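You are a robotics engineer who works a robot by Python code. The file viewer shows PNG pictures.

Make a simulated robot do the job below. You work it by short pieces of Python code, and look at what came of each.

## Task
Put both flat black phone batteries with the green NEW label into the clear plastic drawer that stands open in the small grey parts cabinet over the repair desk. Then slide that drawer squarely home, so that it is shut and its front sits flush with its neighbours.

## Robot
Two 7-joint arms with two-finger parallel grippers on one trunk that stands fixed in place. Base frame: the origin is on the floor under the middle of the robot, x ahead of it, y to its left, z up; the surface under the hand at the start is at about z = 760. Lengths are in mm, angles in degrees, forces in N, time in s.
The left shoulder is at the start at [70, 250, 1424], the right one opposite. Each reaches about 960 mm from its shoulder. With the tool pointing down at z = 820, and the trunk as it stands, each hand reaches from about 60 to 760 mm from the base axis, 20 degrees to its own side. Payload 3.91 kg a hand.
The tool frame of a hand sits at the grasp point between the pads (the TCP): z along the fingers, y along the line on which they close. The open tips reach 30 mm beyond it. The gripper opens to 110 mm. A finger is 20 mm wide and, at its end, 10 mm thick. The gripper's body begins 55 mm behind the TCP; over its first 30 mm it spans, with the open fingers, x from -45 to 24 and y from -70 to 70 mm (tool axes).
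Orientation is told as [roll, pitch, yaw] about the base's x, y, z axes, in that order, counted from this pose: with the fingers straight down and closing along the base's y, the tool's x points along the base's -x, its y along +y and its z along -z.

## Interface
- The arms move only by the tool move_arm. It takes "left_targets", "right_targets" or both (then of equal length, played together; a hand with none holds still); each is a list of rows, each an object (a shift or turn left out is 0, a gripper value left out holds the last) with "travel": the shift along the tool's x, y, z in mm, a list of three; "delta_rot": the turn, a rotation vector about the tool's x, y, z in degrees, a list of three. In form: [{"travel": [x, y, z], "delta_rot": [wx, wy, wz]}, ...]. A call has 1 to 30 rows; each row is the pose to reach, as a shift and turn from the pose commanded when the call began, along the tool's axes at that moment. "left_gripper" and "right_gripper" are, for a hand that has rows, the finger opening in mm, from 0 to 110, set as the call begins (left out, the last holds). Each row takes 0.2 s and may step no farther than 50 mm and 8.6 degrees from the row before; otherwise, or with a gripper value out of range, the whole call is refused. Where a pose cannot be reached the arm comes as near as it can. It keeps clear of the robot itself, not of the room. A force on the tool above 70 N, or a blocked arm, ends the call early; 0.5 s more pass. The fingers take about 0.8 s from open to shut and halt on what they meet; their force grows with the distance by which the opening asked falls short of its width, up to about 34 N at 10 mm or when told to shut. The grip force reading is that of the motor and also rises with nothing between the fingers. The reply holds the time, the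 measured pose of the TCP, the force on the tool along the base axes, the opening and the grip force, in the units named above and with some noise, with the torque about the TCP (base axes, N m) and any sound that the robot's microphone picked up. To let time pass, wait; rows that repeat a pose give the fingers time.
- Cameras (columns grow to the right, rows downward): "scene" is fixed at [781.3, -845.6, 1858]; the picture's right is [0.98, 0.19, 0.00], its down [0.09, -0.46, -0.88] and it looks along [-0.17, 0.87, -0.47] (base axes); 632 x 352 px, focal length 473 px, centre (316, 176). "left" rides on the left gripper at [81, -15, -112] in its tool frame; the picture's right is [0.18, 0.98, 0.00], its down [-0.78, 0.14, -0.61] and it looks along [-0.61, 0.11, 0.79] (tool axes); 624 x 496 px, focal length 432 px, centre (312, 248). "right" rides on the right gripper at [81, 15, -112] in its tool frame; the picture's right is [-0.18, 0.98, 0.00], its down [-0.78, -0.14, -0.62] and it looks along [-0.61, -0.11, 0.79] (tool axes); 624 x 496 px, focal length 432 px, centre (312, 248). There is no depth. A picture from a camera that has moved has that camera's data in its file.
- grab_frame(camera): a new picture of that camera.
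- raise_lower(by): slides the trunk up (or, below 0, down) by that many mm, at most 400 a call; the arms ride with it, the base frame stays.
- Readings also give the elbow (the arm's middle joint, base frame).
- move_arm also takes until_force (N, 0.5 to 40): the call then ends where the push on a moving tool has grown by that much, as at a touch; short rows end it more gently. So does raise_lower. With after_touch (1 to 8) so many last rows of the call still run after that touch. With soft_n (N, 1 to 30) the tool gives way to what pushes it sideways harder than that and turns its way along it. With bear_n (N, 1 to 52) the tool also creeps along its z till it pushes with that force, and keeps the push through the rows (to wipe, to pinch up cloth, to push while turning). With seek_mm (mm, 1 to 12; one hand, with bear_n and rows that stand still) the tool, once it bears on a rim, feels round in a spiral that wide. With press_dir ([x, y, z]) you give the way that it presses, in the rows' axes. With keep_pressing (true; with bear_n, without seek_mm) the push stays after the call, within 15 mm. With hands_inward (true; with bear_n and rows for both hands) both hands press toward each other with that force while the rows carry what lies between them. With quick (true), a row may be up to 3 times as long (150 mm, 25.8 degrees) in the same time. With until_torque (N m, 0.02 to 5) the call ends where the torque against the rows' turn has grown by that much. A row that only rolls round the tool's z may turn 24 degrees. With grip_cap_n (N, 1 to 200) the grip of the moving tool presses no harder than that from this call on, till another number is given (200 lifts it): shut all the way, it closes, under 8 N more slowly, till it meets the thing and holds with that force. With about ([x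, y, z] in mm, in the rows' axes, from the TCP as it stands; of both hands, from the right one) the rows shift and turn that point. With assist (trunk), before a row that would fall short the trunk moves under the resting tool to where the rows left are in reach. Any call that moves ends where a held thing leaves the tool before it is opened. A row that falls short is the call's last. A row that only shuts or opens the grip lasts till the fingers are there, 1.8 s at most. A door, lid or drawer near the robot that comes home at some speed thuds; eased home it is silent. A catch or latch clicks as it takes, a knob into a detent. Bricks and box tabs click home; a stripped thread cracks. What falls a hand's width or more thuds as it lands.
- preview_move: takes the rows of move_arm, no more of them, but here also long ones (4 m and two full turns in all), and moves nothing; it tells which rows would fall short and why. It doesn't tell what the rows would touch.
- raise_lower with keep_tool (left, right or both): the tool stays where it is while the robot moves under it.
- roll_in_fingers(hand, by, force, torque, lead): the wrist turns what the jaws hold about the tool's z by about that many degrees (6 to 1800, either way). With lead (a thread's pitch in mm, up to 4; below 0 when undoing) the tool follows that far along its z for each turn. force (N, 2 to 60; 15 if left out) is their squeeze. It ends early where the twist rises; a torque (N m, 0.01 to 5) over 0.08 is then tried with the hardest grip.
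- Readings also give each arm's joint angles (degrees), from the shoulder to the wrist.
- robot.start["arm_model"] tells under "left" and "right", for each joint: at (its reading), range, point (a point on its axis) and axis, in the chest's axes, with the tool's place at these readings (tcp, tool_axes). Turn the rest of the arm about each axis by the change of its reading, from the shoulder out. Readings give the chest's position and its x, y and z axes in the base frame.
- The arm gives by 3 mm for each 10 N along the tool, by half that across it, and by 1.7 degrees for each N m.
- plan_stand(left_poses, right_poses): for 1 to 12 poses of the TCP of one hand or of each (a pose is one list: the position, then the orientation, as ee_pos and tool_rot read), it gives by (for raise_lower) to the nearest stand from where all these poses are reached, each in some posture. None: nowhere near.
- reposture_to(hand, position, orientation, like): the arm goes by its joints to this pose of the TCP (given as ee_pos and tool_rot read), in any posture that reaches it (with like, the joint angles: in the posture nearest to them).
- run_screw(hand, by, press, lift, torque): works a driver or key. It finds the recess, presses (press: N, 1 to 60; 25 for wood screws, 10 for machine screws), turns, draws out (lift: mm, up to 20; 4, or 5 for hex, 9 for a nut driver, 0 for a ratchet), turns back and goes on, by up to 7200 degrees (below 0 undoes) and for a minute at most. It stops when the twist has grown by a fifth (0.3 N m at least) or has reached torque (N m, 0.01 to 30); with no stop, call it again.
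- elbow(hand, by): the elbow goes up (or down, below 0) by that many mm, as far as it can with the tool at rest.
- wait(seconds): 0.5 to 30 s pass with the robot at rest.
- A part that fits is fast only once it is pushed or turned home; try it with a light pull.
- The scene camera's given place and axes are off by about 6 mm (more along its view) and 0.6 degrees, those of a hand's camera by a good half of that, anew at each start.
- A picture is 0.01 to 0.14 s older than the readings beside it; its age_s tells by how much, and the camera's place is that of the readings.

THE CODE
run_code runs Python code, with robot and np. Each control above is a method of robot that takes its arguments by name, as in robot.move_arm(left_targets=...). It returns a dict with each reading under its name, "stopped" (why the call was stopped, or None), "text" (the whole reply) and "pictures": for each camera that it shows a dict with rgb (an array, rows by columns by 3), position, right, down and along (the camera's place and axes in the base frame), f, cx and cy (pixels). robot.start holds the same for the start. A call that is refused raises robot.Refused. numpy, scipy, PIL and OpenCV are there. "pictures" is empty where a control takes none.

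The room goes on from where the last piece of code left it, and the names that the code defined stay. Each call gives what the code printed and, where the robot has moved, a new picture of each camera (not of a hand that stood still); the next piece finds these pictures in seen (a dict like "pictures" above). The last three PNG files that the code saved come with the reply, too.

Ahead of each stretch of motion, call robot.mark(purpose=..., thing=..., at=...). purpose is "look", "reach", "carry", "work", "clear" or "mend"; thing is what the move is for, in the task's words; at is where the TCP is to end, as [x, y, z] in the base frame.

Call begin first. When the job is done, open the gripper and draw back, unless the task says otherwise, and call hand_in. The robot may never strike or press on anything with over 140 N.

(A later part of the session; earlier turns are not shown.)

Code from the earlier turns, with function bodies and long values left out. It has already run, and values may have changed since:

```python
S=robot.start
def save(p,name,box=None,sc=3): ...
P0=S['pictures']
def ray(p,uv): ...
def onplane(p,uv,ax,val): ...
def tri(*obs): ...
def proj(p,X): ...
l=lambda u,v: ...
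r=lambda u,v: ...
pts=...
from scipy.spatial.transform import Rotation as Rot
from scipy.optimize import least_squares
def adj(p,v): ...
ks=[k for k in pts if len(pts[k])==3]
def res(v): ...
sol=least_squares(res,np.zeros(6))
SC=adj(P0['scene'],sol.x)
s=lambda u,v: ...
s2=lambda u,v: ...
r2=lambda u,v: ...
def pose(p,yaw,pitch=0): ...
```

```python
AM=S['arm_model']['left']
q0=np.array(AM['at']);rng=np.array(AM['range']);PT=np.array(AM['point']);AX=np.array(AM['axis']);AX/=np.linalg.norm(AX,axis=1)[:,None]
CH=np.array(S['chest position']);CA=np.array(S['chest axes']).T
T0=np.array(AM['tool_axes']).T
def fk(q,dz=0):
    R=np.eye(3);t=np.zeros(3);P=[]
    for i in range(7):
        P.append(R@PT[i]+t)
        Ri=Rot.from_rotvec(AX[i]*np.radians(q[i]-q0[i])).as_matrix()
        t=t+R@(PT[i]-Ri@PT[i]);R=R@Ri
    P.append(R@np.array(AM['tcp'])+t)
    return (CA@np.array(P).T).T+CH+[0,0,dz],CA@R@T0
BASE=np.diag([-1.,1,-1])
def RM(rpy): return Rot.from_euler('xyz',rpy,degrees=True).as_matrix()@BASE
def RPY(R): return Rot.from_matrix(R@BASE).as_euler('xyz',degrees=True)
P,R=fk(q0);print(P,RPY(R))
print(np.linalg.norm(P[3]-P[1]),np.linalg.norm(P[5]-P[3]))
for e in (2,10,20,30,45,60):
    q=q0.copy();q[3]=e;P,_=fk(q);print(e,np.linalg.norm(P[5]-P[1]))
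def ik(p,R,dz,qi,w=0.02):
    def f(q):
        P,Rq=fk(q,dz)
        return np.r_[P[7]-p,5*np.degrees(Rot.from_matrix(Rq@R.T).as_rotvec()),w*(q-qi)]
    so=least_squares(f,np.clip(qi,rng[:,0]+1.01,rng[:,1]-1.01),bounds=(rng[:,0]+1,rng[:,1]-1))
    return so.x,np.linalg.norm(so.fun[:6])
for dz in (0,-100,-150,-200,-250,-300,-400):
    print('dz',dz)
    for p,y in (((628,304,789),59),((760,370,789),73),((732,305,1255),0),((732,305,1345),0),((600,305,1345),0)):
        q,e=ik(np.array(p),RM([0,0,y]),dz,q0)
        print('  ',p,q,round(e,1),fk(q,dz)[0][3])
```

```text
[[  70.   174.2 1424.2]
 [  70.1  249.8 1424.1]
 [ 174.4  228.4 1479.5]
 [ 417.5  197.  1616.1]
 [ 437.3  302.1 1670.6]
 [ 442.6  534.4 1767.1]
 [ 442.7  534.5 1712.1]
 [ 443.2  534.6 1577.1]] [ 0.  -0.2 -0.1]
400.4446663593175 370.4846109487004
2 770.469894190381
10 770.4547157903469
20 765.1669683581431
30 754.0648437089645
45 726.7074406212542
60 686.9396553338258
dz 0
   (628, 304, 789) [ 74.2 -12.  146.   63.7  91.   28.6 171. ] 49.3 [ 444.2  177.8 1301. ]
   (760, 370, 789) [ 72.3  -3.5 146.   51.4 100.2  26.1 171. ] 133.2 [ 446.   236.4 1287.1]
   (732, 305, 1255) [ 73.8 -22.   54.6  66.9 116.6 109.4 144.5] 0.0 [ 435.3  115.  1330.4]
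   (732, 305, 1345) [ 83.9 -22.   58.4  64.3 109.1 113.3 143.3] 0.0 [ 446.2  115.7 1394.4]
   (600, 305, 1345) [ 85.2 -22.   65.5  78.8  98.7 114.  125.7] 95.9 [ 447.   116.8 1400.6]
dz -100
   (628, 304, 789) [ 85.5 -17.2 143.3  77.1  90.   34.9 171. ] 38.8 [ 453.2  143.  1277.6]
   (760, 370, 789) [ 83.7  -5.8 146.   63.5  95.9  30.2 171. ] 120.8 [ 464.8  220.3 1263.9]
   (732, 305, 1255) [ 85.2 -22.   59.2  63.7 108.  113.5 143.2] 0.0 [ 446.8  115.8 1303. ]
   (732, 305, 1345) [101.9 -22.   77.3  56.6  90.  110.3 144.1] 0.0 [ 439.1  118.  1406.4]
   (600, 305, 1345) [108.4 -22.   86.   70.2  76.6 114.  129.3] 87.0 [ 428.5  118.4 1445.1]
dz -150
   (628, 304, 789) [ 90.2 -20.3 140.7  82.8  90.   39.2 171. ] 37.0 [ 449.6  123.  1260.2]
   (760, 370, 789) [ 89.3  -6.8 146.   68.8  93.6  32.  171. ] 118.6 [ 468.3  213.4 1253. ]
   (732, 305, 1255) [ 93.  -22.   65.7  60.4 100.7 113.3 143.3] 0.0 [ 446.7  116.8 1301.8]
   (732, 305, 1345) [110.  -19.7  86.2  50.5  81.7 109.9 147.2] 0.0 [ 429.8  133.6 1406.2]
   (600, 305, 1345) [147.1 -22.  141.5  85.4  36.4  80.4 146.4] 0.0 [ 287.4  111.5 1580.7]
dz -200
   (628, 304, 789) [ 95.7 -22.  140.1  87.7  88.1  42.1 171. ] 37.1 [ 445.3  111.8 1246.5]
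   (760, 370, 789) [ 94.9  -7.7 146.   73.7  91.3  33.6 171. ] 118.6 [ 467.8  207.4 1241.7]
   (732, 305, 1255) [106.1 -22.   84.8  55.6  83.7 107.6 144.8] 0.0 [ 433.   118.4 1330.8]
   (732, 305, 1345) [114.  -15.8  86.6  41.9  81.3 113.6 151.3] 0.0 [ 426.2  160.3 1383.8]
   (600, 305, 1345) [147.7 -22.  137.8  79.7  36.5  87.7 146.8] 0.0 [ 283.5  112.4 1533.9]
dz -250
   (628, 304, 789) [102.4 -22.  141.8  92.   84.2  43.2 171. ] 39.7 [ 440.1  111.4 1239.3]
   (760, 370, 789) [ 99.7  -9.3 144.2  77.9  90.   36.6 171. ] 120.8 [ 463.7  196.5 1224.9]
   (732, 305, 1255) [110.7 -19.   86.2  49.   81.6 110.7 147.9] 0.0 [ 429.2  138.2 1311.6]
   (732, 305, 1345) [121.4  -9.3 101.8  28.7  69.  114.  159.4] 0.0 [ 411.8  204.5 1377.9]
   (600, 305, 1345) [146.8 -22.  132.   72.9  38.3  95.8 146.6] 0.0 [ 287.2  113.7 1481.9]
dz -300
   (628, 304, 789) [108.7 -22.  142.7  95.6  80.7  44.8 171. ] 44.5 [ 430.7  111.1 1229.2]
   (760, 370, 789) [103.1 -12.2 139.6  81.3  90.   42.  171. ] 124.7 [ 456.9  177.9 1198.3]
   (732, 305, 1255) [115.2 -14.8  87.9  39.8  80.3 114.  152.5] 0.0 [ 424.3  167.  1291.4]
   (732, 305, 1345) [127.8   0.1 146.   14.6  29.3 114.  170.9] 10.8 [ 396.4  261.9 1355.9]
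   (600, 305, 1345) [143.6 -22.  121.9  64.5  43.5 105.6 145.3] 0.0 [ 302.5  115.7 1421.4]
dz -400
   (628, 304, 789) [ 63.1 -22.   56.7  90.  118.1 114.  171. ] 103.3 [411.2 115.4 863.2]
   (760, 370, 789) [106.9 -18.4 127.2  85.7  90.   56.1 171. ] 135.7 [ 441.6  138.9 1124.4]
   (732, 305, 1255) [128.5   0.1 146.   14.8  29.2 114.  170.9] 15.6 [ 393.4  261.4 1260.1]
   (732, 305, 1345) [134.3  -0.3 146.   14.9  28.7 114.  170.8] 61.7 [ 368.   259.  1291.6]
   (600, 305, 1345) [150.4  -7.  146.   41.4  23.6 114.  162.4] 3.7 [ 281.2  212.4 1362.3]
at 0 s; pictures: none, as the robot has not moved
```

```python
print('wall corner',[onplane(*s(1137,60),0,x) for x in (944,948,952)], onplane(*l(1297,900),0,952),onplane(*l(1303,1250),0,952))
def swivel(P):
    a=P[5]-P[1];a/=np.linalg.norm(a);up=np.array([0,0,1.])-a[2]*a;up/=np.linalg.norm(up);out=np.cross(up,a)
    e=P[3]-P[1];return np.degrees(np.arctan2(e@out,e@up))
def iks(p,R,dz,psi,qi):
    def f(q):
        P,Rq=fk(q,dz)
        return np.r_[P[7]-p,5*np.degrees(Rot.from_matrix(Rq@R.T).as_rotvec()),swivel(P)-psi]
    so=least_squares(f,qi);return so.x,np.linalg.norm(so.fun)
qo=np.array([100,30,-110,70,-60,80,40.])
for dz,p,y in ((0,(550,370,1450),-40),(-200,(550,370,1376),-40),(-200,(550,320,1200),-90),(-200,(550,310,1035),-121),(-200,(628,304,789),-121),(-200,(760,370,789),73),(-200,(560,305,1345),-140),(-200,(732,305,1345),180),(-200,(732,305,1255),180),(-200,(765,305,1275),180)):
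    print(dz,p,y)
    for psi in (30,45,60,80):
        q,e=iks(np.array(p),RM([0,0,y]),dz,psi,qo)
        print('    ',psi,q,round(e,1),fk(q,dz)[0][3])
def rows_from(p0,R0,poses):
    return [{'travel':[float(x) for x in R0.T@(np.array(p)-p0)],'delta_rot':[float(x) for x in np.degrees(Rot.from_matrix(R0.T@R).as_rotvec())]} for p,R in poses]
p0=np.array(S['left_ee_pos']);R0=RM(S['left_tool_rot'])
print(robot.preview_move(left_targets=rows_from(p0,R0,[((550,370,1450),RM([0,0,-40])),((550,320,1200),RM([0,0,-100])),((600,310,900),RM([0,0,-121]))])))
print(robot.plan_stand(left_poses=[pose((628,304,789),-121),pose((760,370,789),73),pose((732,305,1255),180),pose((732,305,1345),180),pose((560,305,1345),-140)]))
```

```text
wall corner [array([ 944. ,  633.4, 1325.8]), array([ 948. ,  669.6, 1312.7]), array([ 952. ,  705.7, 1299.6])] [952.  656.8 828.8] [ 952.   652.9 1118.5]
0 (550, 370, 1450) -40
     30 [ 161.5   26.3 -172.5   97.2  -29.5   68.6  150.6] 0.0 [ 203.3  424.8 1758.8]
     45 [ 158.5   36.8 -160.6   97.2  -42.    75.4  160.5] 0.0 [ 206.4  484.3 1718.7]
     60 [ 152.    46.5 -145.8   97.2  -52.9   84.   168.5] 0.0 [ 217.9  532.2 1666.6]
     80 [ 134.8   56.3 -118.4   97.2  -65.5   97.4  176.4] 0.0 [ 244.8  572.5 1584.4]
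-200 (550, 370, 1376) -40
     30 [ 165.6   22.8 -170.5   83.5  -24.4   85.4  146.2] 0.0 [ 181.   401.8 1577.6]
     45 [ 162.7   32.  -157.6   83.5  -35.6   90.6  155.2] 0.0 [ 190.   455.4 1546.1]
     60 [ 156.7   40.4 -142.5   83.5  -45.9   97.3  163. ] 0.0 [ 208.2  499.5 1505.1]
     80 [ 143.    48.6 -117.4   83.5  -58.5  108.2  171.6] 0.0 [ 244.6  538.1 1440.4]
-200 (550, 320, 1200) -90
     30 [ 156.9   25.6 -167.4  102.7  -32.5   61.8  109. ] 0.0 [ 230.6  418.5 1549.9]
     45 [ 152.7   36.3 -155.3  102.7  -45.6   69.5  119.3] 0.0 [ 236.6  479.6 1506.7]
     60 [ 144.7   45.8 -140.2  102.7  -56.6   78.9  127.2] 0.0 [ 249.   527.6 1450.3]
     80 [ 125.7   54.8 -112.2  102.7  -69.    93.3  134.6] 0.0 [ 274.1  565.7 1361.6]
-200 (550, 310, 1035) -121
     30 [ 139.9   27.7 -166.1  108.3  -46.6   43.5   89.4] 0.0 [ 314.6  431.5 1484.1]
     45 [ 135.1   38.7 -154.1  108.3  -61.4   53.7   99.3] 0.0 [ 306.9  493.  1436.4]
     60 [ 126.2   48.5 -138.4  108.3  -72.5   65.3  105. ] 0.0 [ 301.1  540.3 1374.4]
     80 [ 104.6   57.2 -108.6  108.3  -84.4   81.7  108.5] 0.0 [ 296.8  575.6 1276.6]
-200 (628, 304, 789) -121
     30 [ 101.5   23.7 -156.9   81.   -55.3   33.9   90.6] 0.0 [ 435.8  403.  1279.9]
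     45 [  96.2   31.8 -142.7   81.   -72.1   42.9   97.8] 0.0 [ 416.2  449.9 1245.8]
     60 [  88.1   38.3 -126.2   81.   -85.    52.8  100.5] 0.0 [ 393.3  485.  1201.3]
     80 [  72.9   43.3 -100.6   81.   -99.6   66.2   99.9] 0.0 [ 360.1  509.8 1131.3]
-200 (760, 370, 789) 73
     30 [  86.3   18.8 -150.6   37.5  -35.5   54.3 -105. ] 0.0 [ 450.   369.  1181.8]
     45 [  83.3   22.4 -135.3   37.5  -52.1   57.7 -100.7] 0.0 [ 440.8  389.4 1166.2]
     60 [  79.3   25.2 -119.3   37.5  -67.7   62.   -97.8] 0.0 [ 431.   404.5 1145.7]
     80 [ 72.8  27.2 -97.4  37.5 -87.3  68.5 -96.2] 0.0 [ 417.7  414.8 1113.6]
-200 (560, 305, 1345) -140
     30 [ 162.3   21.6 -163.2   87.8  -25.3   81.    54.9] 0.0 [ 201.9  391.4 1574.7]
     45 [ 157.9   30.8 -150.1   87.8  -36.8   86.6   64.2] 0.0 [ 217.3  445.7 1540.8]
     60 [ 150.5   38.7 -134.7   87.8  -47.2   93.8   72.2] 0.0 [ 240.4  488.6 1496.7]
     80 [ 135.3   45.8 -109.4   87.8  -59.8  105.4   80.8] 0.0 [ 280.7  523.3 1427.1]
-200 (732, 305, 1345) 180
     30 [ 133.3   13.4 -154.9   41.9  -27.1   95.9    6. ] 0.0 [ 366.9  334.1 1479.4]
     45 [ 130.5   17.7 -140.    41.9  -40.4   99.    10.6] 0.0 [ 372.8  359.3 1462.3]
     60 [ 126.4   21.2 -124.6   41.9  -53.6  103.    14.5] 0.0 [ 381.6  379.  1440. ]
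     80 [ 119.7   24.  -103.1   41.9  -71.2  109.6   18.1] 0.0 [ 396.8  394.4 1404.9]
-200 (732, 305, 1255) 180
     30 [ 132.7   16.5 -156.    55.5  -28.5   83.     9.3] 0.0 [ 366.   355.4 1472.4]
     45 [ 129.    22.2 -141.4   55.5  -42.2   87.2   15.2] 0.0 [ 371.3  389.4 1448. ]
     60 [ 123.7   26.8 -125.7   55.5  -55.4   92.7   20. ] 0.0 [ 379.6  415.8 1416.3]
     80 [ 114.4   30.6 -103.4   55.5  -72.4  101.3   24.3] 0.0 [ 394.6  436.3 1366.4]
-200 (765, 305, 1275) 180
     30 [ 126.3   13.1 -154.1   39.8  -28.2   90.9    5.6] 0.0 [ 396.2  331.9 1441.4]
     45 [ 123.5   17.2 -139.2   39.8  -42.1   94.    10. ] 0.0 [ 400.2  355.5 1424.6]
     60 [ 119.6   20.5 -123.8   39.8  -55.7   98.    13.5] 0.0 [ 406.3  373.9 1402.6]
     80 [ 113.2   23.  -102.5   39.8  -73.9  104.3   16.5] 0.0 [ 417.2  388.1 1368.1]
{'stopped': None, 'text': "left hand would fall short: row 2, 3 (row 2: the arm would meet the robot's body; short by 190.0 mm and 45.0 degrees; another posture of the arm reaches the last pose; with assist the robot looks for a place from which the rows are in reach)", 'left hand would fall short': "row 2, 3 (row 2: the arm would meet the robot's body; short by 190.0 mm and 45.0 degrees; another posture of the arm reaches the last pose; with assist the robot looks for a place from which the rows are in reach)", 'pictures': {}}
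{'stopped': None, 'text': 'by: None', 'by': None, 'pictures': {}}
at 0 s; pictures: scene
```

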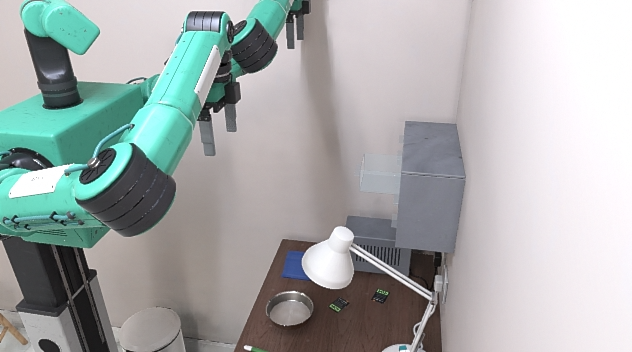

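```python
for ps in ([pose((628,304,789),-121)],[pose((760,370,789),73)],[pose((760,370,850),73)],[pose((760,370,900),73)],[pose((760,370,950),73)],[pose((760,370,989),73)],[pose((760,370,1030),73)],[pose((732,305,1545),180)],[pose((732,305,1575),180)],[pose((732,305,1455),180)],[pose((560,305,1545),-140)],[pose((560,305,1575),-140)]):
    o=robot.plan_stand(left_poses=ps);print(ps,o['text'])
# joint-space path from the start to the elbow-out posture
for dz,p,y,psi in((0,(550,370,1480),-45,58),(-200,(550,370,1376),-45,58)):
    q1,e=iks(np.array(p),RM([0,0,y]),dz,psi,qo);print(q1)
    for t in np.linspace(0,1,11):
        P,R=fk(q0+(q1-q0)*t,dz);print(round(t,1),P[3],P[5],P[7],np.round(R[:,2],2))
```

```text
[[628, 304, 789, 0, 0, -121]] by: -200.0
[[760, 370, 789, 0, 0, 73]] by: -400.0
[[760, 370, 850, 0, 0, 73]] by: -300.0
[[760, 370, 900, 0, 0, 73]] by: -300.0
[[760, 370, 950, 0, 0, 73]] by: -200.0
[[760, 370, 989, 0, 0, 73]] by: -200.0
[[760, 370, 1030, 0, 0, 73]] by: -200.0
[[732, 305, 1545, 0, 0, 180]] by: None
[[732, 305, 1575, 0, 0, 180]] by: None
[[732, 305, 1455, 0, 0, 180]] by: 0.0
[[560, 305, 1545, 0, 0, -140]] by: 0.0
[[560, 305, 1575, 0, 0, -140]] by: 0.0
[ 154.7   44.  -147.4   94.5  -49.6   85.9  161.2]
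0.0 [ 417.5  197.  1616.1] [ 442.6  534.4 1767.1] [ 443.2  534.6 1577.1] [ 0.  0. -1.]
0.1 [ 403.5  231.  1645.1] [ 319.4  506.3 1878.2] [ 299.5  559.  1696.8] [-0.1  0.3 -1. ]
0.2 [ 386.   263.  1669.8] [ 213.3  431.8 1950.7] [ 155.4  506.9 1786.1] [-0.3  0.4 -0.9]
0.3 [ 366.5  293.5 1689.8] [ 146.7  329.6 1985.8] [  49.6  393.3 1835.5] [-0.5  0.3 -0.8]
0.4 [ 346.1  323.5 1704.7] [ 131.8  223.5 1989.8] [  11.2  250.3 1845.5] [-0.6  0.1 -0.8]
0.5 [ 325.4  354.  1714.5] [ 168.5  137.5 1970.9] [  49.8  118.3 1823.8] [-0.6 -0.1 -0.8]
0.6 [ 304.4  385.5 1719.1] [ 245.6   91.  1936. ] [ 152.9   34.5 1780.1] [-0.5 -0.3 -0.8]
0.7 [ 282.9  418.3 1718.5] [ 343.7   95.  1888.9] [ 290.2   22.6 1721.6] [-0.3 -0.4 -0.9]
0.8 [ 260.4  452.2 1712.5] [ 440.2  150.4 1830. ] [ 423.3   86.9 1651.7] [-0.1 -0.3 -0.9]
0.9 [ 236.6  486.5 1700.9] [ 514.2  247.8 1757.5] [ 517.5  212.2 1570.9] [ 0.  -0.2 -1. ]
1.0 [ 211.4  519.9 1683.8] [ 549.9  370.  1670. ] [ 550.  370. 1480.] [ 0.  0. -1.]
[ 157.7   39.3 -144.7   83.5  -44.6   96.3  157. ]
0.0 [ 417.5  197.  1416.1] [ 442.6  534.4 1567.1] [ 443.2  534.6 1377.1] [ 0.  0. -1.]
0.1 [ 402.2  227.8 1446.7] [ 325.7  502.7 1682.9] [ 308.2  554.8 1501. ] [-0.1  0.3 -1. ]
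0.2 [ 383.6  256.6 1473.1] [ 223.2  427.5 1760.1] [ 170.5  504.3 1594.4] [-0.3  0.4 -0.9]
0.3 [ 363.  284. 1495.] [ 156.7  326.5 1799.7] [  65.8  396.3 1648.2] [-0.5  0.4 -0.8]
0.4 [ 341.6  311.  1512. ] [ 138.4  221.8 1808.6] [  22.1  259.4 1663.2] [-0.6  0.2 -0.8]
0.5 [ 320.1  338.4 1524.1] [ 169.7  136.2 1795.7] [  51.   130.  1647.5] [-0.6 -0.  -0.8]
0.6 [ 298.4  367.1 1531.4] [ 241.1   88.5 1768.8] [ 143.8   43.9 1611.8] [-0.5 -0.2 -0.8]
0.7 [ 276.5  397.3 1533.9] [ 335.    90.3 1732.8] [ 274.5   26.  1564.5] [-0.3 -0.3 -0.9]
0.8 [ 253.8  429.1 1531.5] [ 430.5  143.8 1688.5] [ 407.4   84.  1509.6] [-0.1 -0.3 -0.9]
0.9 [ 230.1  461.7 1523.9] [ 507.4  242.  1633.9] [ 507.6  207.1 1447.1] [ 0.  -0.2 -1. ]
1.0 [ 205.3  494.3 1511. ] [ 549.9  370.  1566. ] [ 550.  370. 1376.] [ 0.  0. -1.]
at 0 s; pictures: scene
```

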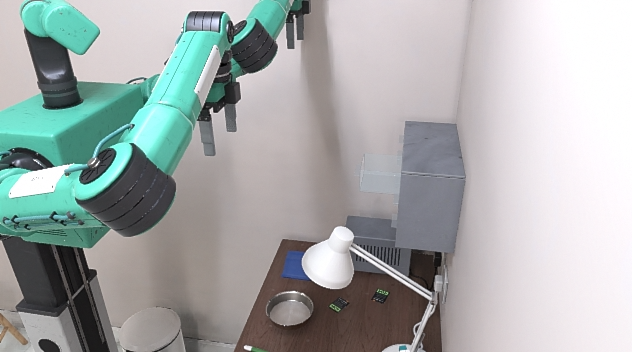

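```python
from scipy.interpolate import PchipInterpolator
def prev(W,p0,R0):
    o=robot.preview_move(left_targets=rows_from(p0,R0,[(w[:3],RM([0,0,w[3]])) for w in W]));print(o['text'])
down=[(510,495,1480,-35),(505,490,1320,-58),(505,470,1150,-80),(540,400,960,-105),(628,304,860,-121),(628,304,789,-121)]
up=[(620,304,850,-121),(570,300,1000,-121),(560,300,1150,-121),(565,300,1300,-121),(620,303,1350,-140),(732,305,1345,-179),(732,305,1255,-179)]
prev(down,p0,R0)
prev(down+up,p0,R0)
```

```text
every row is in reach
left hand would fall short: row 8, 9, 10, 11, 12, 13 (row 8: the arm would meet the other arm; short by 4.0 mm and 0.0 degrees; another posture of the arm reaches the last pose; with assist the robot looks for a place from which the rows are in reach)
at 0 s; pictures: scene
```

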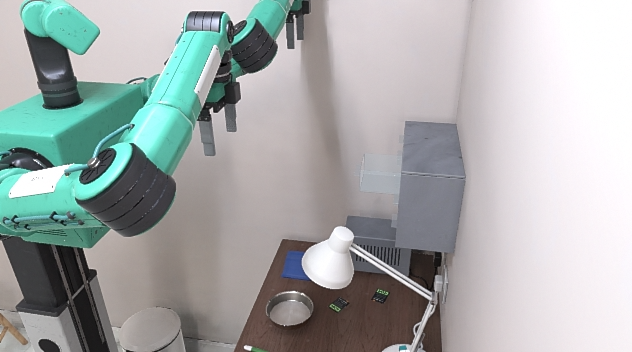

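```python
def path(W,step=30,astep=6,ease=True):
    W=np.array(W,float)
    d=np.maximum(np.linalg.norm(np.diff(W[:,:3],axis=0),axis=1)/step,np.abs(np.diff(W[:,3]))/astep)
    u=np.r_[0,np.cumsum(np.maximum(d,1e-3))];f=PchipInterpolator(u,W)
    uu=np.linspace(0,u[-1],600);X=f(uu)
    dd=np.maximum(np.linalg.norm(np.diff(X[:,:3],axis=0),axis=1)/step,np.abs(np.diff(X[:,3]))/astep);c=np.r_[0,np.cumsum(dd)]
    n=int(np.ceil(c[-1]))+(2 if ease else 0)
    v=np.ones(n)
    if ease:
        v=np.minimum(1,np.minimum((np.arange(n)+1)/3,(n-np.arange(n))/3))
    t=np.cumsum(v)/v.sum()*c[-1]
    return f(np.interp(t,c,uu))
X=path([(450,535,1576,0)]+down)
q=q0.copy();Q=[]
for w in X:
    q,e=ik(w[:3],RM([0,0,w[3]]),0,q);P,_=fk(q);Q.append(q);print(w,q,round(e),P[3],round(swivel(P)))
for i in (13,18,22):
    q1,e=iks(np.array((560,330,930)),RM([0,0,-121]),0,125,np.array([30,30,-60,80,-100,90,90.]));print(i,q1)
    for t in np.linspace(0,1,7):
        P,R=fk(Q[i]+(q1-Q[i])*t);print('  ',round(t,1),P[3],P[5],P[7],np.round(R[:,2],2))
```

```text
[ 454.7  532.1 1573.1   -2. ] [117.5 -10.5  71.6  87.3  61.8 112.5  91.1] 0 [ 418.9  195.2 1613.1] -88
[ 464.   526.4 1566.5   -6. ] [117.1 -11.5  72.6  87.3  62.4 111.9  88.5] 0 [ 419.5  189.  1610. ] -88
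[ 477.5  518.  1554.3  -11.9] [116.4 -12.8  74.3  87.7  63.3 110.8  84.6] 0 [ 420.7  179.7 1604.4] -87
[ 489.9  510.1 1539.4  -17.9] [115.5 -14.2  75.9  88.3  64.4 109.5  80.4] 0 [ 422.1  170.5 1597.6] -87
[ 500.4  503.2 1521.6  -23.9] [114.5 -15.5  77.6  89.3  65.4 107.9  75.8] 0 [ 423.8  161.7 1589.8] -87
[ 507.6  497.8 1500.7  -29.8] [113.3 -16.7  79.4  90.9  66.5 106.   70.6] 0 [ 425.6  153.5 1581.2] -86
[ 510.   494.7 1476.5  -35.8] [112.  -17.8  81.1  93.1  67.6 103.7  64.5] 0 [ 427.6  146.2 1571.7] -86
[ 509.2  493.4 1447.   -41.2] [110.3 -18.8  83.   96.   69.1 100.9  58.4] 0 [ 430.3  139.7 1559.9] -85
[ 508.   492.6 1417.2  -45.6] [108.5 -19.5  84.9  98.5  70.9  98.3  53.2] 0 [ 433.2  134.7 1547.5] -85
[ 506.7  492.  1387.4  -49.5] [106.6 -20.1  86.8 100.8  72.9  95.7  48.6] 0 [ 436.1  130.8 1534.6] -84
[ 505.6  491.4 1357.6  -53.2] [104.7 -20.6  88.7 102.6  75.1  93.3  44.2] 0 [ 438.9  127.9 1521.4] -84
[ 505.   490.4 1327.8  -57. ] [102.7 -20.9  90.7 104.1  77.5  90.9  39.9] 0 [ 441.4  125.5 1507.7] -83
[ 505.   488.7 1298.   -61. ] [100.7 -21.3  92.7 105.1  80.1  88.6  35.5] 0 [ 443.6  123.3 1493.6] -83
[ 505.   486.3 1268.3  -64.9] [ 98.6 -21.6  94.7 105.9  82.7  86.4  31.3] 0 [ 445.3  121.2 1479. ] -83
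[ 505.   483.1 1238.6  -68.7] [ 96.4 -21.9  96.7 106.5  85.5  84.3  27.4] 0 [ 446.4  119.  1464. ] -83
[ 505.   479.4 1209.   -72.4] [ 95.6 -22.  100.2 106.7  87.3  80.8  23.6] 0 [ 446.8  118.2 1457.4] -81
[ 505.   475.  1179.5  -76.2] [ 94.6 -22.  103.6 106.6  89.2  77.4  19.8] 0 [ 447.3  117.9 1449.8] -79
[ 505.   470.  1150.1  -80. ] [ 93.2 -22.  106.5 106.2  91.5  74.5  16. ] 0 [ 447.8  117.7 1439.4] -78
[ 506.   463.9 1120.9  -83.8] [ 91.7 -22.  109.3 105.5  93.6  71.6  12.5] 0 [ 447.9  117.4 1428.7] -77
[ 508.8  456.2 1092.2  -87.4] [ 90.3 -22.  112.1 104.2  95.4  68.7   9.4] 0 [ 447.8  117.1 1418.5] -75
[ 513.   447.1 1064.1  -91. ] [ 88.9 -22.  114.7 102.5  96.9  65.7   6.8] 0 [ 447.4  116.7 1408.4] -74
[ 518.3  437.  1036.6  -94.6] [ 87.4 -22.  117.2 100.3  98.1  62.8   4.6] 0 [ 446.7  116.4 1398. ] -72
[ 524.7  425.6 1009.7  -98.1] [ 85.9 -22.  119.4  97.8  99.   60.    2.7] 0 [ 445.7  116.  1387.3] -70
[ 532.1  413.1  983.7 -101.6] [ 84.3 -22.  121.5  95.   99.5  57.3   1.2] 0 [ 444.3  115.7 1376.5] -69
[ 540.5  399.2  958.7 -105.2] [ 82.8 -22.  123.3  91.7  99.5  54.6   0. ] 0 [ 442.7  115.4 1365.9] -67
[ 554.1  381.6  939.  -108.8] [ 82.  -22.  125.4  88.   97.8  51.7   0.1] 0 [ 441.7  115.  1360.5] -64
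[ 571.3  362.2  924.2 -112.1] [ 81.6 -22.  127.2  83.8  95.   49.2   1.5] 0 [ 441.   114.7 1357.1] -62
[ 589.6  342.8  910.9 -115.3] [ 80.7 -22.  128.3  79.2  91.8  47.5   3.8] 0 [ 439.8  114.4 1351.2] -60
[ 607.9  324.1  896.5 -118.1] [ 79.  -22.  128.2  74.   89.   46.7   6.8] 0 [ 437.4  114.5 1340.1] -59
[ 623.7  308.2  877.2 -120.4] [ 76.2 -21.6 127.1  67.9  86.8  46.3  10.2] 0 [ 434.   117.6 1322. ] -59
[ 628.   304.   848.7 -121. ] [ 72.5 -19.9 126.4  62.1  85.7  45.2  13.1] 0 [ 430.4  128.6 1298.4] -59
[ 628.   304.   818.8 -121. ] [ 68.8 -17.9 125.7  56.4  84.7  44.   16. ] 0 [ 425.2  142.5 1273.6] -59
[ 628.   304.   798.9 -121. ] [ 66.1 -16.3 125.   52.   83.8  43.4  18.5] 0 [ 420.4  153.1 1256.2] -60
[ 628.  304.  789. -121.] [ 64.7 -15.5 124.6  49.6  83.3  43.2  19.9] 0 [ 417.6  158.9 1247.2] -60
13 [  25.4   37.6  -36.7   87.9 -135.7   89.4   85.8]
   0.0 [ 445.3  121.2 1479. ] [ 505.   486.2 1458.3] [ 505.   486.3 1268.3] [ 0.  0. -1.]
   0.2 [ 465.1  187.3 1405.1] [ 480.8  541.5 1512.3] [ 349.6  589.7 1383.6] [-0.7  0.2 -0.7]
   0.3 [ 458.6  252.4 1327.2] [ 488.3  539.1 1560. ] [ 298.8  547.4 1571.7] [-1.   0.   0.1]
   0.5 [ 426.7  315.1 1254.3] [ 534.8  489.1 1563. ] [ 410.1  385.7 1662.3] [-0.7 -0.5  0.5]
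   0.7 [ 373.   374.9 1194.1] [ 595.5  416.8 1487.4] [ 584.9  230.5 1522.9] [-0.1 -1.   0.2]
   0.8 [ 302.8  431.4 1153.7] [ 620.8  354.2 1327.5] [ 654.4  207.1 1212.1] [ 0.2 -0.8 -0.6]
   1.0 [ 223.7  484.4 1138.3] [ 560.  330. 1120.] [560. 330. 930.] [ 0. -0. -1.]
18 [  25.4   37.6  -36.7   87.9 -135.7   89.4   85.8]
   0.0 [ 447.9  117.4 1428.7] [ 506.   463.8 1310.9] [ 506.   463.9 1120.9] [ 0. -0. -1.]
   0.2 [ 460.3  185.6 1361.6] [ 482.1  554.3 1390.7] [ 357.7  616.9 1261.4] [-0.7  0.3 -0.7]
   0.3 [ 448.6  252.3 1293.8] [ 483.5  574.4 1473.5] [ 299.8  617.4 1496.6] [-1.   0.2  0.1]
   0.5 [ 415.1  315.8 1232. ] [ 525.6  529.5 1513.8] [ 406.6  457.9 1643.5] [-0.6 -0.4  0.7]
   0.7 [ 363.2  375.6 1182.1] [ 587.7  447.4 1468. ] [ 586.8  269.4 1534.7] [-0.  -0.9  0.3]
   0.8 [ 297.4  431.7 1149.3] [ 617.7  368.2 1324.4] [ 659.3  214.6 1220.5] [ 0.2 -0.8 -0.6]
   1.0 [ 223.7  484.4 1138.3] [ 560.  330. 1120.] [560. 330. 930.] [ 0. -0. -1.]
22 [  25.4   37.6  -36.7   87.9 -135.7   89.4   85.8]
   0.0 [ 445.7  116.  1387.3] [ 524.7  425.6 1199.7] [ 524.7  425.6 1009.7] [ 0. -0. -1.]
   0.2 [ 453.   185.7 1326.1] [ 503.6  550.9 1290.6] [ 389.1  631.2 1161.9] [-0.6  0.4 -0.7]
   0.3 [ 438.2  253.3 1266.6] [ 499.9  595.4 1394.9] [ 330.5  674.3 1429.3] [-0.9  0.4  0.2]
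   0.5 [ 404.2  317.2 1214. ] [ 534.7  560.  1461.5] [ 431.3  520.3 1615.9] [-0.5 -0.2  0.8]
   0.7 [ 354.4  376.7 1172.4] [ 591.2  473.7 1440.3] [ 604.4  306.3 1529.2] [ 0.1 -0.9  0.5]
   0.8 [ 292.7  432.3 1145.8] [ 618.7  382.1 1314.6] [ 666.8  225.8 1218. ] [ 0.2 -0.8 -0.5]
   1.0 [ 223.7  484.4 1138.3] [ 560.  330. 1120.] [560. 330. 930.] [ 0. -0. -1.]
at 0 s; pictures: none, as the robot has not moved
```

```python
for (tx,ty) in ((505,490),(560,470),(600,470),(560,420),(570,380),(570,340)):
    up=[(620,310,850,-121),((620+tx)/2,(310+ty)/2+20,960,-121),(tx,ty,1100,-121),(tx,ty,1280,-125),((tx+732)/2-30,(ty+305)/2+30,1345,-150),(732,305,1345,-179),(732,305,1255,-179)]
    print(tx,ty);prev(down+up,p0,R0)
    up=[(620,310,850,-121),((620+tx)/2,(310+ty)/2+20,960,-100),(tx,ty,1100,-70),(tx,ty,1280,-30),((tx+732)/2-30,(ty+305)/2+30,1345,-10),(732,305,1345,0),(732,305,1255,0)]
    prev(down+up,p0,R0)
```

```text
505 490
every row is in reach
left hand would fall short: row 11 (row 11: the arm would meet the robot's body; short by 39.0 mm and 6.0 degrees; another posture of the arm reaches the last pose; with assist the robot looks for a place from which the rows are in reach)
560 470
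every row is in reach
left hand would fall short: row 11 (row 11: the arm would meet the robot's body; short by 30.0 mm and 6.0 degrees; another posture of the arm reaches the last pose; with assist the robot looks for a place from which the rows are in reach)
600 470
every row is in reach
left hand would fall short: row 12 (row 12: the arm would meet the robot's body; short by 147.0 mm and 10.0 degrees; another posture of the arm reaches the last pose; with assist the robot looks for a place from which the rows are in reach)
560 420
every row is in reach
left hand would fall short: row 10 (row 10: the arm would meet the robot's body; short by 12.0 mm and 3.0 degrees; another posture of the arm reaches the last pose; with assist the robot looks for a place from which the rows are in reach)
570 380
every row is in reach
left hand would fall short: row 10 (row 10: the arm would meet the robot's body; short by 12.0 mm and 3.0 degrees; another posture of the arm reaches the last pose; with assist the robot looks for a place from which the rows are in reach)
570 340
left hand would fall short: row 10, 11 (row 10: the arm would meet the robot's body; short by 76.0 mm and 2.0 degrees; another posture of the arm reaches the last pose; with assist the robot looks for a place from which the rows are in reach)
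left hand would fall short: row 10, 11 (row 10: the arm would meet the robot's body; short by 120.0 mm and 27.0 degrees; another posture of the arm reaches the last pose; with assist the robot looks for a place from which the rows are in reach)
at 0 s; pictures: scene
```

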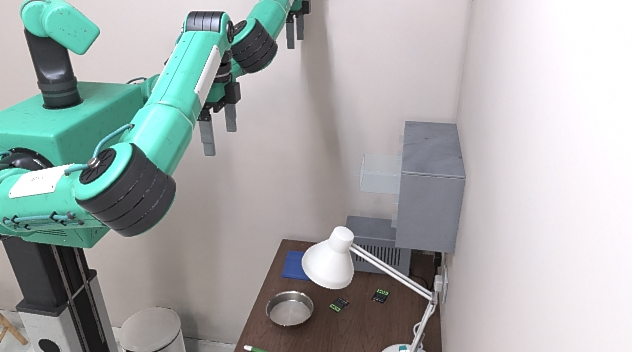

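```python
BOX={'cab':([773,243,1060],[952,603,1302]),'drawer':([665,245,1215],[790,364,1292]),'psu':([592,472,758],[850,607,922]),'wallL':([-500,650,0],[1000,900,3000]),'wallB':([950,-900,0],[1100,900,3000]),'lamp':([550,5,1015],[900,165,1225]),'dish':([410,145,758],[565,303,797])}
def handpts(w=70):
    L=[]
    for x in(-12,12):
        for y in(-1,1):
            for z in(-55,-30,0,30):L.append((x,y*(w/2+17),z,0))
    for x in(-47,-10,28):
        for y in np.linspace(-72,72,5):
            for z in(-55,-80,-105):L.append((x,y,z,0))
    L.append((88,-16,-120,35))
    for z in(-130,-160,-190):L.append((0,0,z,55))
    return np.array(L,float)
def clear(X,w=70):
    H=handpts(w);out={}
    for x in X:
        Pw=H[:,:3]@RM([0,0,x[3]]).T+x[:3]
        for k,(a,b) in BOX.items():
            d=(np.linalg.norm(np.maximum(0,np.maximum(np.array(a)-Pw,Pw-np.array(b))),axis=1)-H[:,3]).min()
            if k not in out or d<out[k][0]:out[k]=(round(d),np.round(x))
    return out
def campose(w):
    R=RM([0,0,w[3]]);Rs=RM(S['left_tool_rot']);c=dict(P0['left'])
    c['position']=np.array(w[:3])+R@np.array([81,-15,-112.])
    for k in('right','down','along'):c[k]=R@Rs.T@P0['left'][k]
    return c
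DC=np.array([(x,y,z) for x in(682,788) for y in(247,362) for z in(1222,1290)])
for w in [(510,495,1480,-35),(560,450,1460,-42),(560,440,1490,-42),(550,455,1470,-45)]:
    print(w,proj(campose(w),DC).round().tolist())
down=[(560,445,1460,-44),(560,430,1300,-72),(560,420,1120,-100),(585,365,960,-117),(628,304,860,-121),(628,304,789,-121)]
prev(down,p0,R0)
print(clear(path([(450,535,1576,0)]+down),110))
# second battery, trunk 200 lower (z+200 relative)
W=down[:3]+[(560,420,1345,-170),(560,420,1340,-230),(560,420,1300,-270),(620,395,1120,-287),(760,370,1020,-287),(760,370,989,-287),(740,372,1020,-287),(620,395,1120,-287),(560,420,1300,-280),(560,420,1480,-250),(630,375,1545,-215),(732,305,1545,-180),(732,305,1455,-180)]
prev(W,p0,R0)
```

```text
(510, 495, 1480, -35) [[178.0, 284.0], [163.0, 329.0], [266.0, 252.0], [260.0, 295.0], [226.0, 339.0], [218.0, 384.0], [307.0, 313.0], [306.0, 358.0]]
(560, 450, 1460, -42) [[208.0, 262.0], [194.0, 309.0], [300.0, 215.0], [298.0, 259.0], [266.0, 321.0], [261.0, 369.0], [351.0, 283.0], [357.0, 331.0]]
(560, 440, 1490, -42) [[220.0, 241.0], [208.0, 283.0], [308.0, 194.0], [308.0, 233.0], [274.0, 300.0], [270.0, 343.0], [357.0, 262.0], [363.0, 305.0]]
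(550, 455, 1470, -45) [[223.0, 268.0], [212.0, 314.0], [309.0, 219.0], [309.0, 262.0], [281.0, 322.0], [278.0, 369.0], [363.0, 283.0], [369.0, 329.0]]
every row is in reach
{'cab': (92, array([ 628.,  304.,  847., -121.])), 'drawer': (36, array([ 560.,  425., 1188.,  -90.])), 'psu': (49, array([ 628.,  304.,  799., -121.])), 'wallL': (47, array([ 457.,  530., 1574.,   -2.])), 'wallB': (246, array([ 628.,  304.,  789., -121.])), 'lamp': (73, array([ 626.,  307.,  876., -121.])), 'dish': (28, array([ 628.,  304.,  789., -121.]))}
left hand would fall short: row 5, 6, 7, 8, 9, 10, 11, 12, 13, 14, 15 (row 5: the arm would meet the robot's body; short by 2.0 mm and 82.0 degrees; another posture of the arm reaches the last pose; with assist the robot looks for a place from which the rows are in reach)
at 0 s; pictures: scene
```

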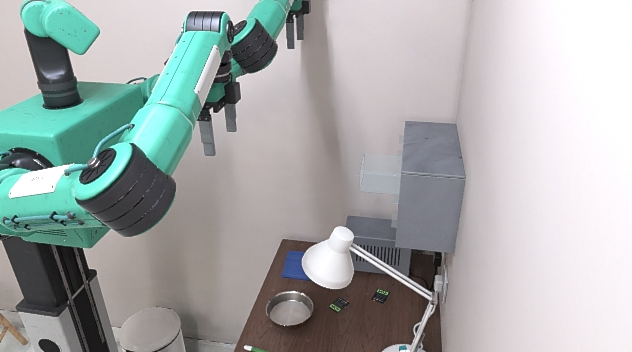

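```python
def prev(W,p0,R0,yaw0=0):
    rows=rows_from(p0,R0,[(w[:3],R0) for w in W])
    for r_,w in zip(rows,W): r_['delta_rot']=[0,0,float(-(w[3]-yaw0))]
    print(robot.preview_move(left_targets=rows)['text'])
W=down[:3]+[(560,420,1345,-170),(560,420,1340,-230),(560,420,1300,-270),(620,395,1120,-287),(760,370,1020,-287),(760,370,989,-287),(740,372,1020,-287),(620,395,1120,-287),(560,420,1300,-280),(560,420,1480,-250),(630,375,1545,-215),(732,305,1545,-180),(732,305,1455,-180)]
prev(W,p0,R0)
W=down[:3]+[(560,460,1345,-170),(560,460,1340,-230),(560,460,1300,-270),(620,405,1120,-287),(760,370,1020,-287),(760,370,989,-287),(740,372,1020,-287),(620,405,1120,-287),(600,470,1300,-280),(620,480,1480,-250),(680,400,1545,-215),(732,305,1545,-180),(732,305,1455,-180)]
prev(W,p0,R0)
```

```text
every row is in reach
every row is in reach
at 0 s; pictures: scene
```

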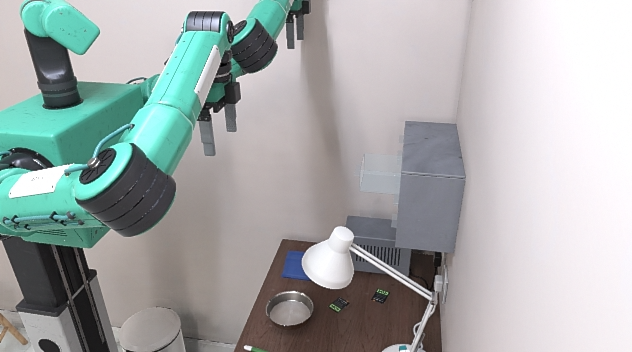

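```python
CMD={'p':p0.copy(),'R':R0.copy(),'yaw':-0.2}
LOG=[]
def brief(o):
    print('stopped',o['stopped'],'t',o['time'],'pos',o['left_ee_pos'],'rot',o['left_tool_rot'],'F',o['left_contact_force'],'M',o['left_moment'],'w',o['left_grip_width'],'gf',o['left_gripper_force'])
    print('   q',o['left_joint angles'],'elbow',o['left_elbow'],'chest',o['chest position'],{k:v for k,v in o.items() if k not in S})
def go(W,grip=None,step=36,astep=7,ease=True,X=None,**kw):
    if X is None: X=path([tuple(CMD['p'])+(CMD['yaw'],)]+list(W),step,astep,ease)
    assert len(X)<=30,len(X)
    rows=rows_from(CMD['p'],CMD['R'],[(x[:3],RM([0,0,x[3]])) for x in X])
    if grip is not None: kw['left_gripper']=grip
    o=robot.move_arm(left_targets=rows,**kw);LOG.append(o)
    if o['stopped']:
        y=o['left_tool_rot'][2];y+=360*round((X[-1][3]-y)/360)
        CMD.update(p=np.array(o['left_ee_pos']),R=RM(o['left_tool_rot']),yaw=y)
    else: CMD.update(p=np.array(X[-1][:3],float),R=RM([0,0,X[-1][3]]),yaw=X[-1][3])
    print(len(X),'rows');brief(o);return o
robot.mark(purpose='reach',thing='first phone battery with the green NEW label',at=[628,304,790])
o=go([(560,440,1490,-42)])
P1=robot.grab_frame(camera='left')['pictures']['left']
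save(P1,'l.png',(150,110,450,350),5)
```

```text
8 rows
stopped None t 2.9 pos [557.5, 438.7, 1490.4] rot [0.2, 0.0, -42.0] F [0.6, 0.6, 0.4] M [0.04, 0.01, -0.01] w 109.9 gf 0.0
   q [110.2, -22.6, 78.6, 89.0, 70.8, 108.4, 66.7] elbow [420.8, 114.4, 1559.6] chest [5.8, -0.0, 1423.8] {"left joints allow a turn about the tool's z of": [0.0, -100.0]}
at 3 s; pictures: scene, left, l.png
```

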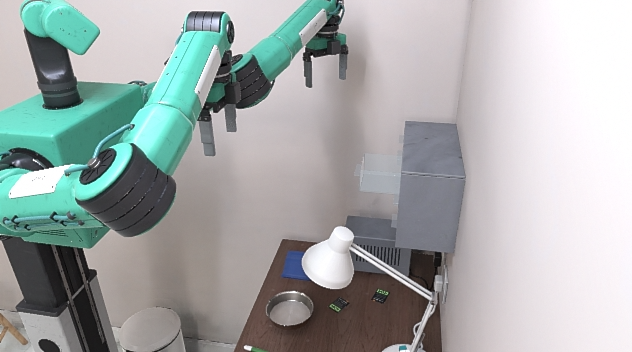

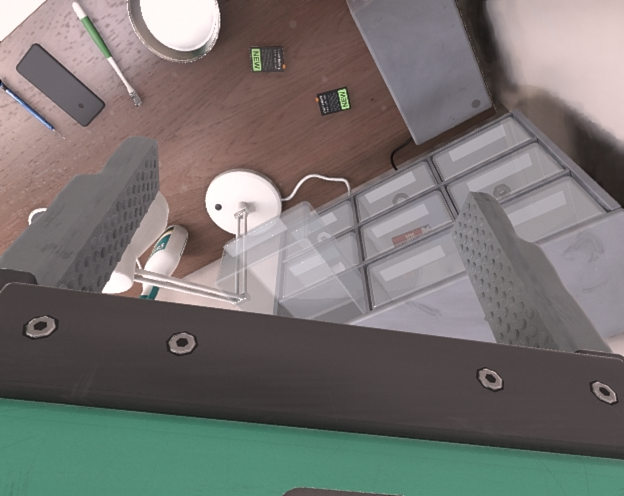

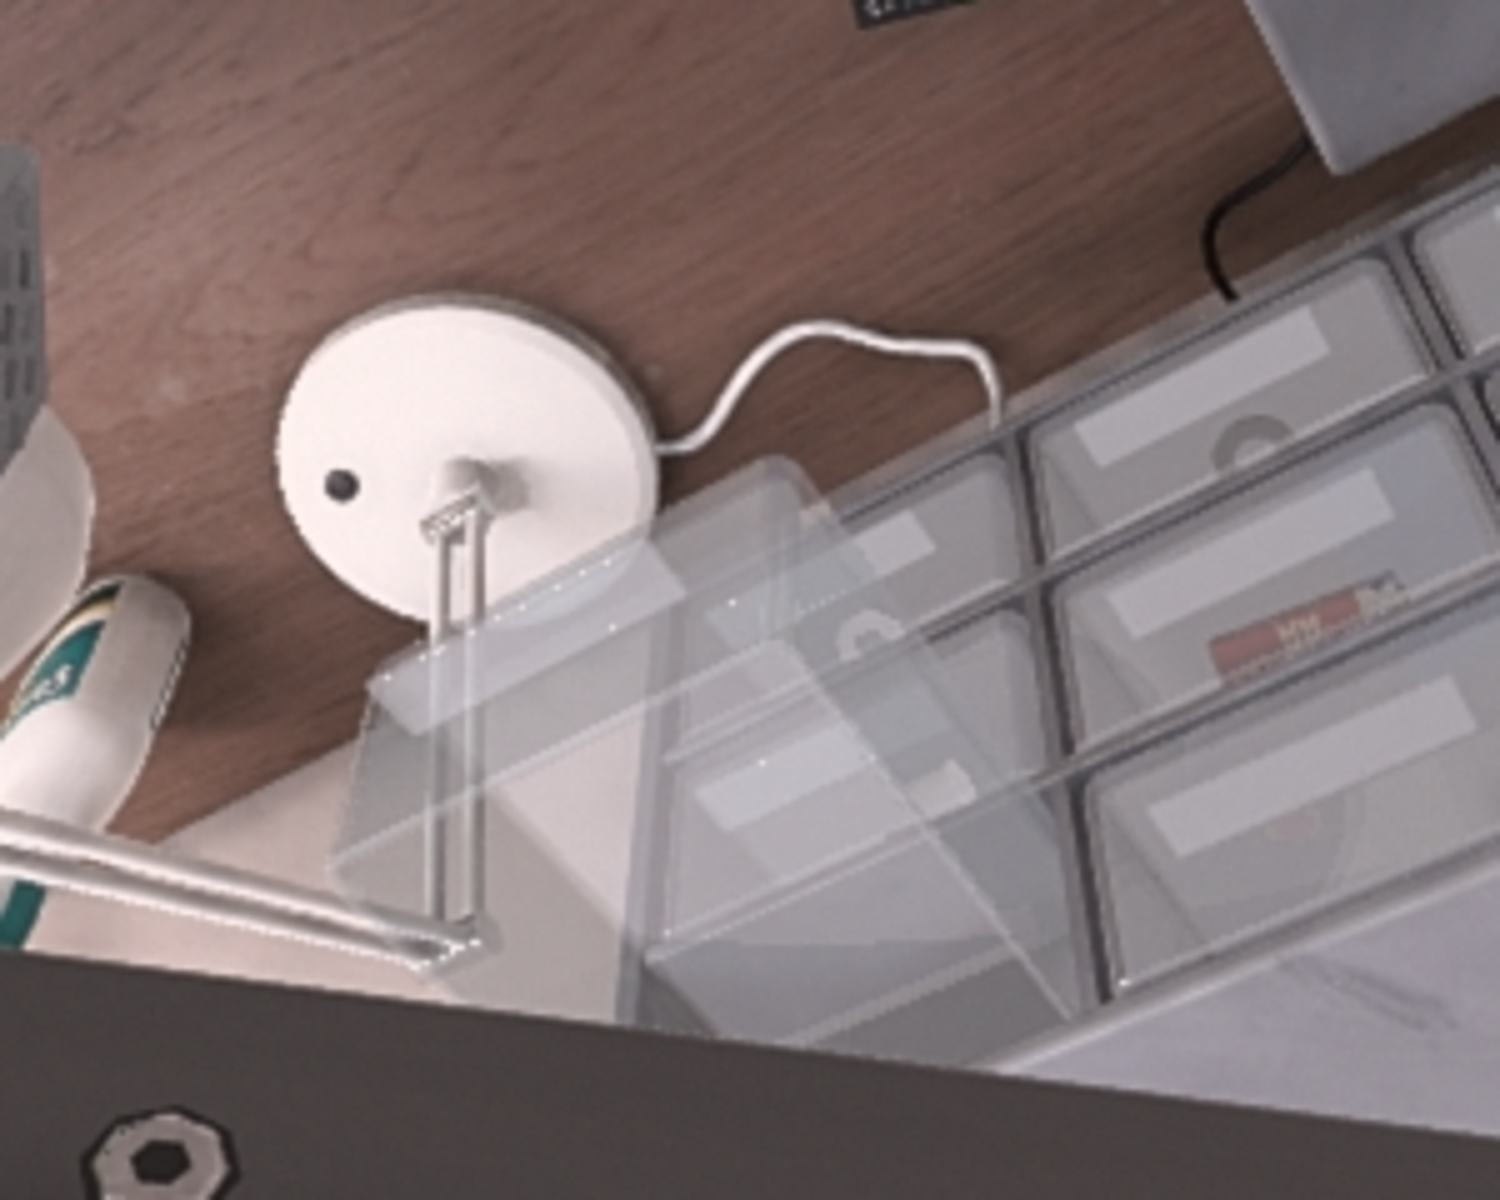

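```python
print(o['text'])
m=lambda u,v:(P1,(150+u/5,110+v/5))
print('cross',tri(m(1035,578),l(650,920)),tri(m(1068,770),l(585,1050)),tri(m(1455,377),l(955,963)),tri(m(341,485),l(216,487)))
print('rim',[onplane(*q,2,1286) for q in (m(322,862),m(783,635),m(1075,1020),m(470,1015))])
print('bottom',[onplane(*q,2,1221) for q in (m(785,445),m(1058,780))])
print('cab top edge',[onplane(*q,0,790) for q in (m(1010,1072),m(1500,860))])
print('handle',[onplane(*q,2,1256) for q in (m(366,683),m(645,540),m(688,590),m(415,735))])
print(tri(m(783,635),s2(175,393)),tri(m(322,862),s2(143,540)),tri(m(366,683),s2(85,583)))
save(P1,'l.png',(235,30,370,130),10)
X=path([tuple(CMD['p'])+(-42,),(558,432,1300,-72),(558,420,1120,-100),(585,365,970,-117),(628,304,870,-121)],36,7)
print(len(X),clear(X,110))
```

```text
time: 2.9
left_ee_pos: [557.5, 438.7, 1490.4]
left_tool_rot: [0.2, 0.0, -42.0]
left_contact_force: [0.6, 0.6, 0.4]
left_moment: [0.04, 0.01, -0.01]
left_grip_width: 109.9
left_gripper_force: 0.0
left_joint angles: [110.2, -22.6, 78.6, 89.0, 70.8, 108.4, 66.7]
left_elbow: [420.8, 114.4, 1559.6]
right_ee_pos: [423.7, -27.5, 1499.9]
right_tool_rot: [-0.1, 0.2, 0.0]
right_contact_force: [-0.3, 0.2, 0.6]
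right_moment: [0.02, -0.02, 0.03]
right_grip_width: 109.8
right_gripper_force: 0.1
right_joint angles: [109.3, 20.6, -68.6, 106.9, -63.1, 110.0, -85.3]
right_elbow: [427.0, -374.0, 1556.5]
left joints allow a turn about the tool's z of: [0.0, -100.0]
trunk travel left (down, up): [-859.0, 81.0]
chest position: [5.8, -0.0, 1423.8]
chest axes: [[1.0, 0.0, -0.0041], [0.0, 1.0, -0.0001], [0.0041, 0.0001, 1.0]]
cross (array([ 806.7,  358.4, 1124.5]), array([1.7, 1.7])) (array([ 800.1,  360.8, 1213.6]), array([2.9, 2.9])) (array([ 810.6,  478.9, 1119.8]), array([0.9, 0.9])) (array([841.3,  12. , 743.2]), array([2.3, 2.3]))
rim [array([ 686. ,  248.3, 1286. ]), array([ 686.6,  356.1, 1286. ]), array([ 805.4,  354.9, 1286. ]), array([ 736.6,  246.7, 1286. ])]
bottom [array([ 686. ,  356.4, 1221. ]), array([ 796.5,  362.4, 1221. ])]
cab top edge [array([ 790. ,  345.6, 1308. ]), array([ 790. ,  450.1, 1304.8])]
handle [array([ 671. ,  265.4, 1256. ]), array([ 671.8,  333.5, 1256. ]), array([ 686.1,  334.1, 1256. ]), array([ 687.1,  265.4, 1256. ])]
(array([ 682.8,  356.1, 1286.9]), array([2.8, 2.8])) (array([ 683.1,  250.3, 1288.8]), array([1., 1.])) (array([ 665.5,  269.6, 1262.8]), array([1.7, 1.7]))
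21 {'cab': (90, array([ 628.,  304.,  870., -121.])), 'drawer': (38, array([ 558.,  425., 1178.,  -92.])), 'psu': (73, array([ 628.,  304.,  870., -121.])), 'wallL': (101, array([ 558.,  428., 1213.,  -86.])), 'wallB': (246, array([ 628.,  304.,  870., -121.])), 'lamp': (73, array([ 628.,  304.,  870., -121.])), 'dish': (51, array([ 628.,  304.,  870., -121.]))}
at 3 s; pictures: l.png
```

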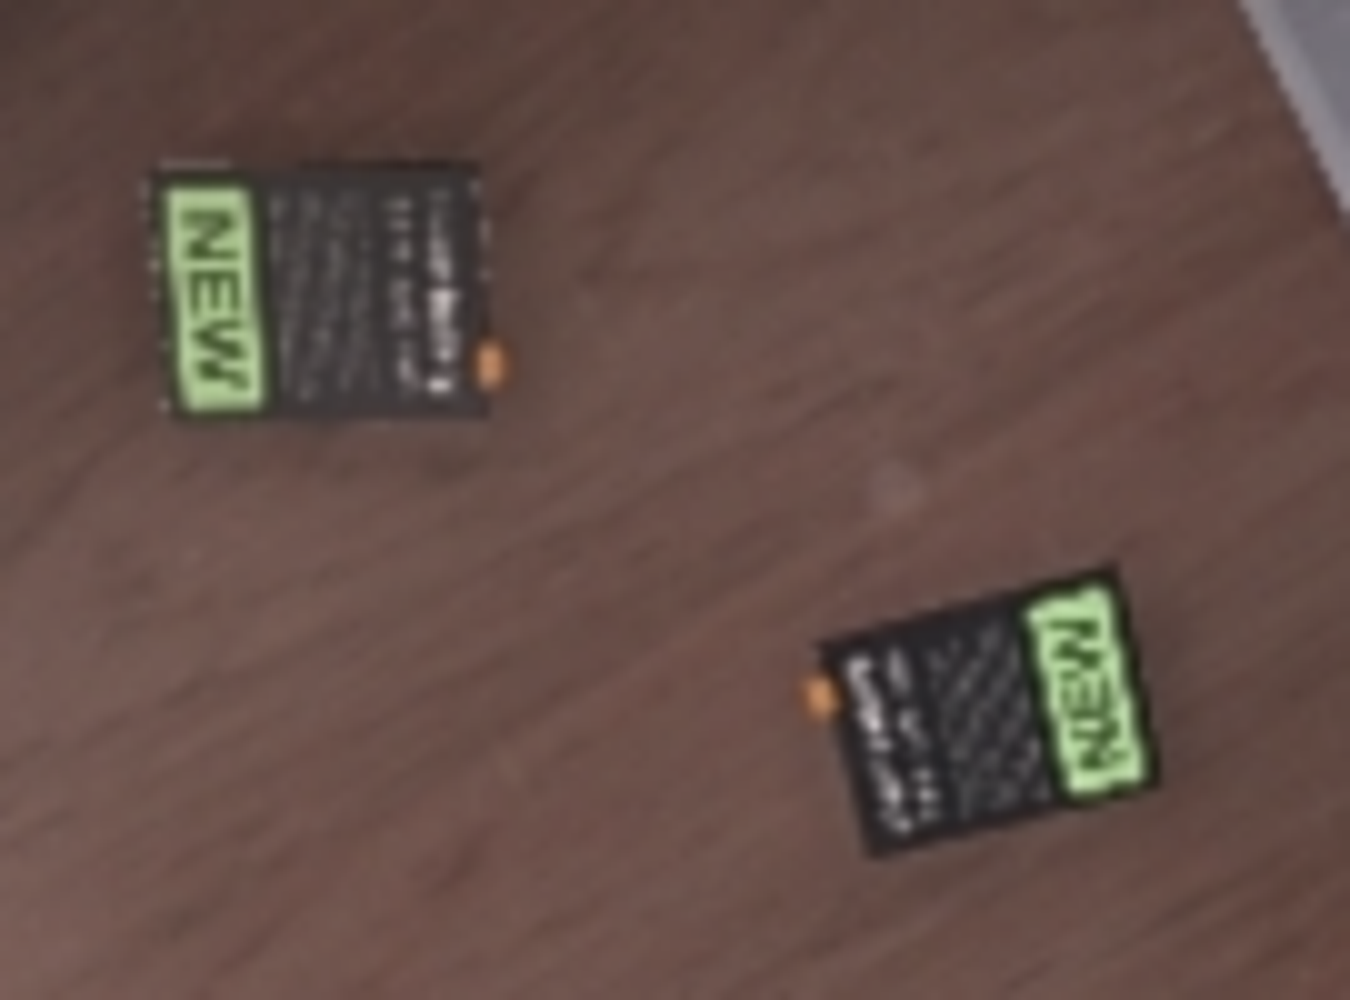

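```python
def pv(W): prev(W,CMD['p'],CMD['R'],CMD['yaw'])
pv(X)
X2=path([tuple(CMD['p'])+(-42,),(564,445,1300,-72),(562,428,1120,-100),(585,370,970,-117),(628,304,870,-121)],36,7)
pv(X2);print(clear(X2,110))
```

```text
left hand would fall short: row 3, 8, 9, 10, 11, 12, 13, 14, 15, 16, 17, 18, 19, 20, 21 (row 3: the arm would meet the other arm; short by 20.0 mm and 3.0 degrees; another posture of the arm reaches the last pose; with assist the robot looks for a place from which the rows are in reach)
left hand would fall short: row 9 (row 9: the arm would meet the robot's body; short by 34.0 mm and 5.0 degrees; another posture of the arm reaches the last pose; with assist the robot looks for a place from which the rows are in reach)
{'cab': (90, array([ 628.,  304.,  870., -121.])), 'drawer': (39, array([ 562.,  436., 1177.,  -92.])), 'psu': (73, array([ 628.,  304.,  870., -121.])), 'wallL': (88, array([ 564.,  443., 1246.,  -81.])), 'wallB': (246, array([ 628.,  304.,  870., -121.])), 'lamp': (73, array([ 628.,  304.,  870., -121.])), 'dish': (51, array([ 628.,  304.,  870., -121.]))}
at 3 s; pictures: scene
```

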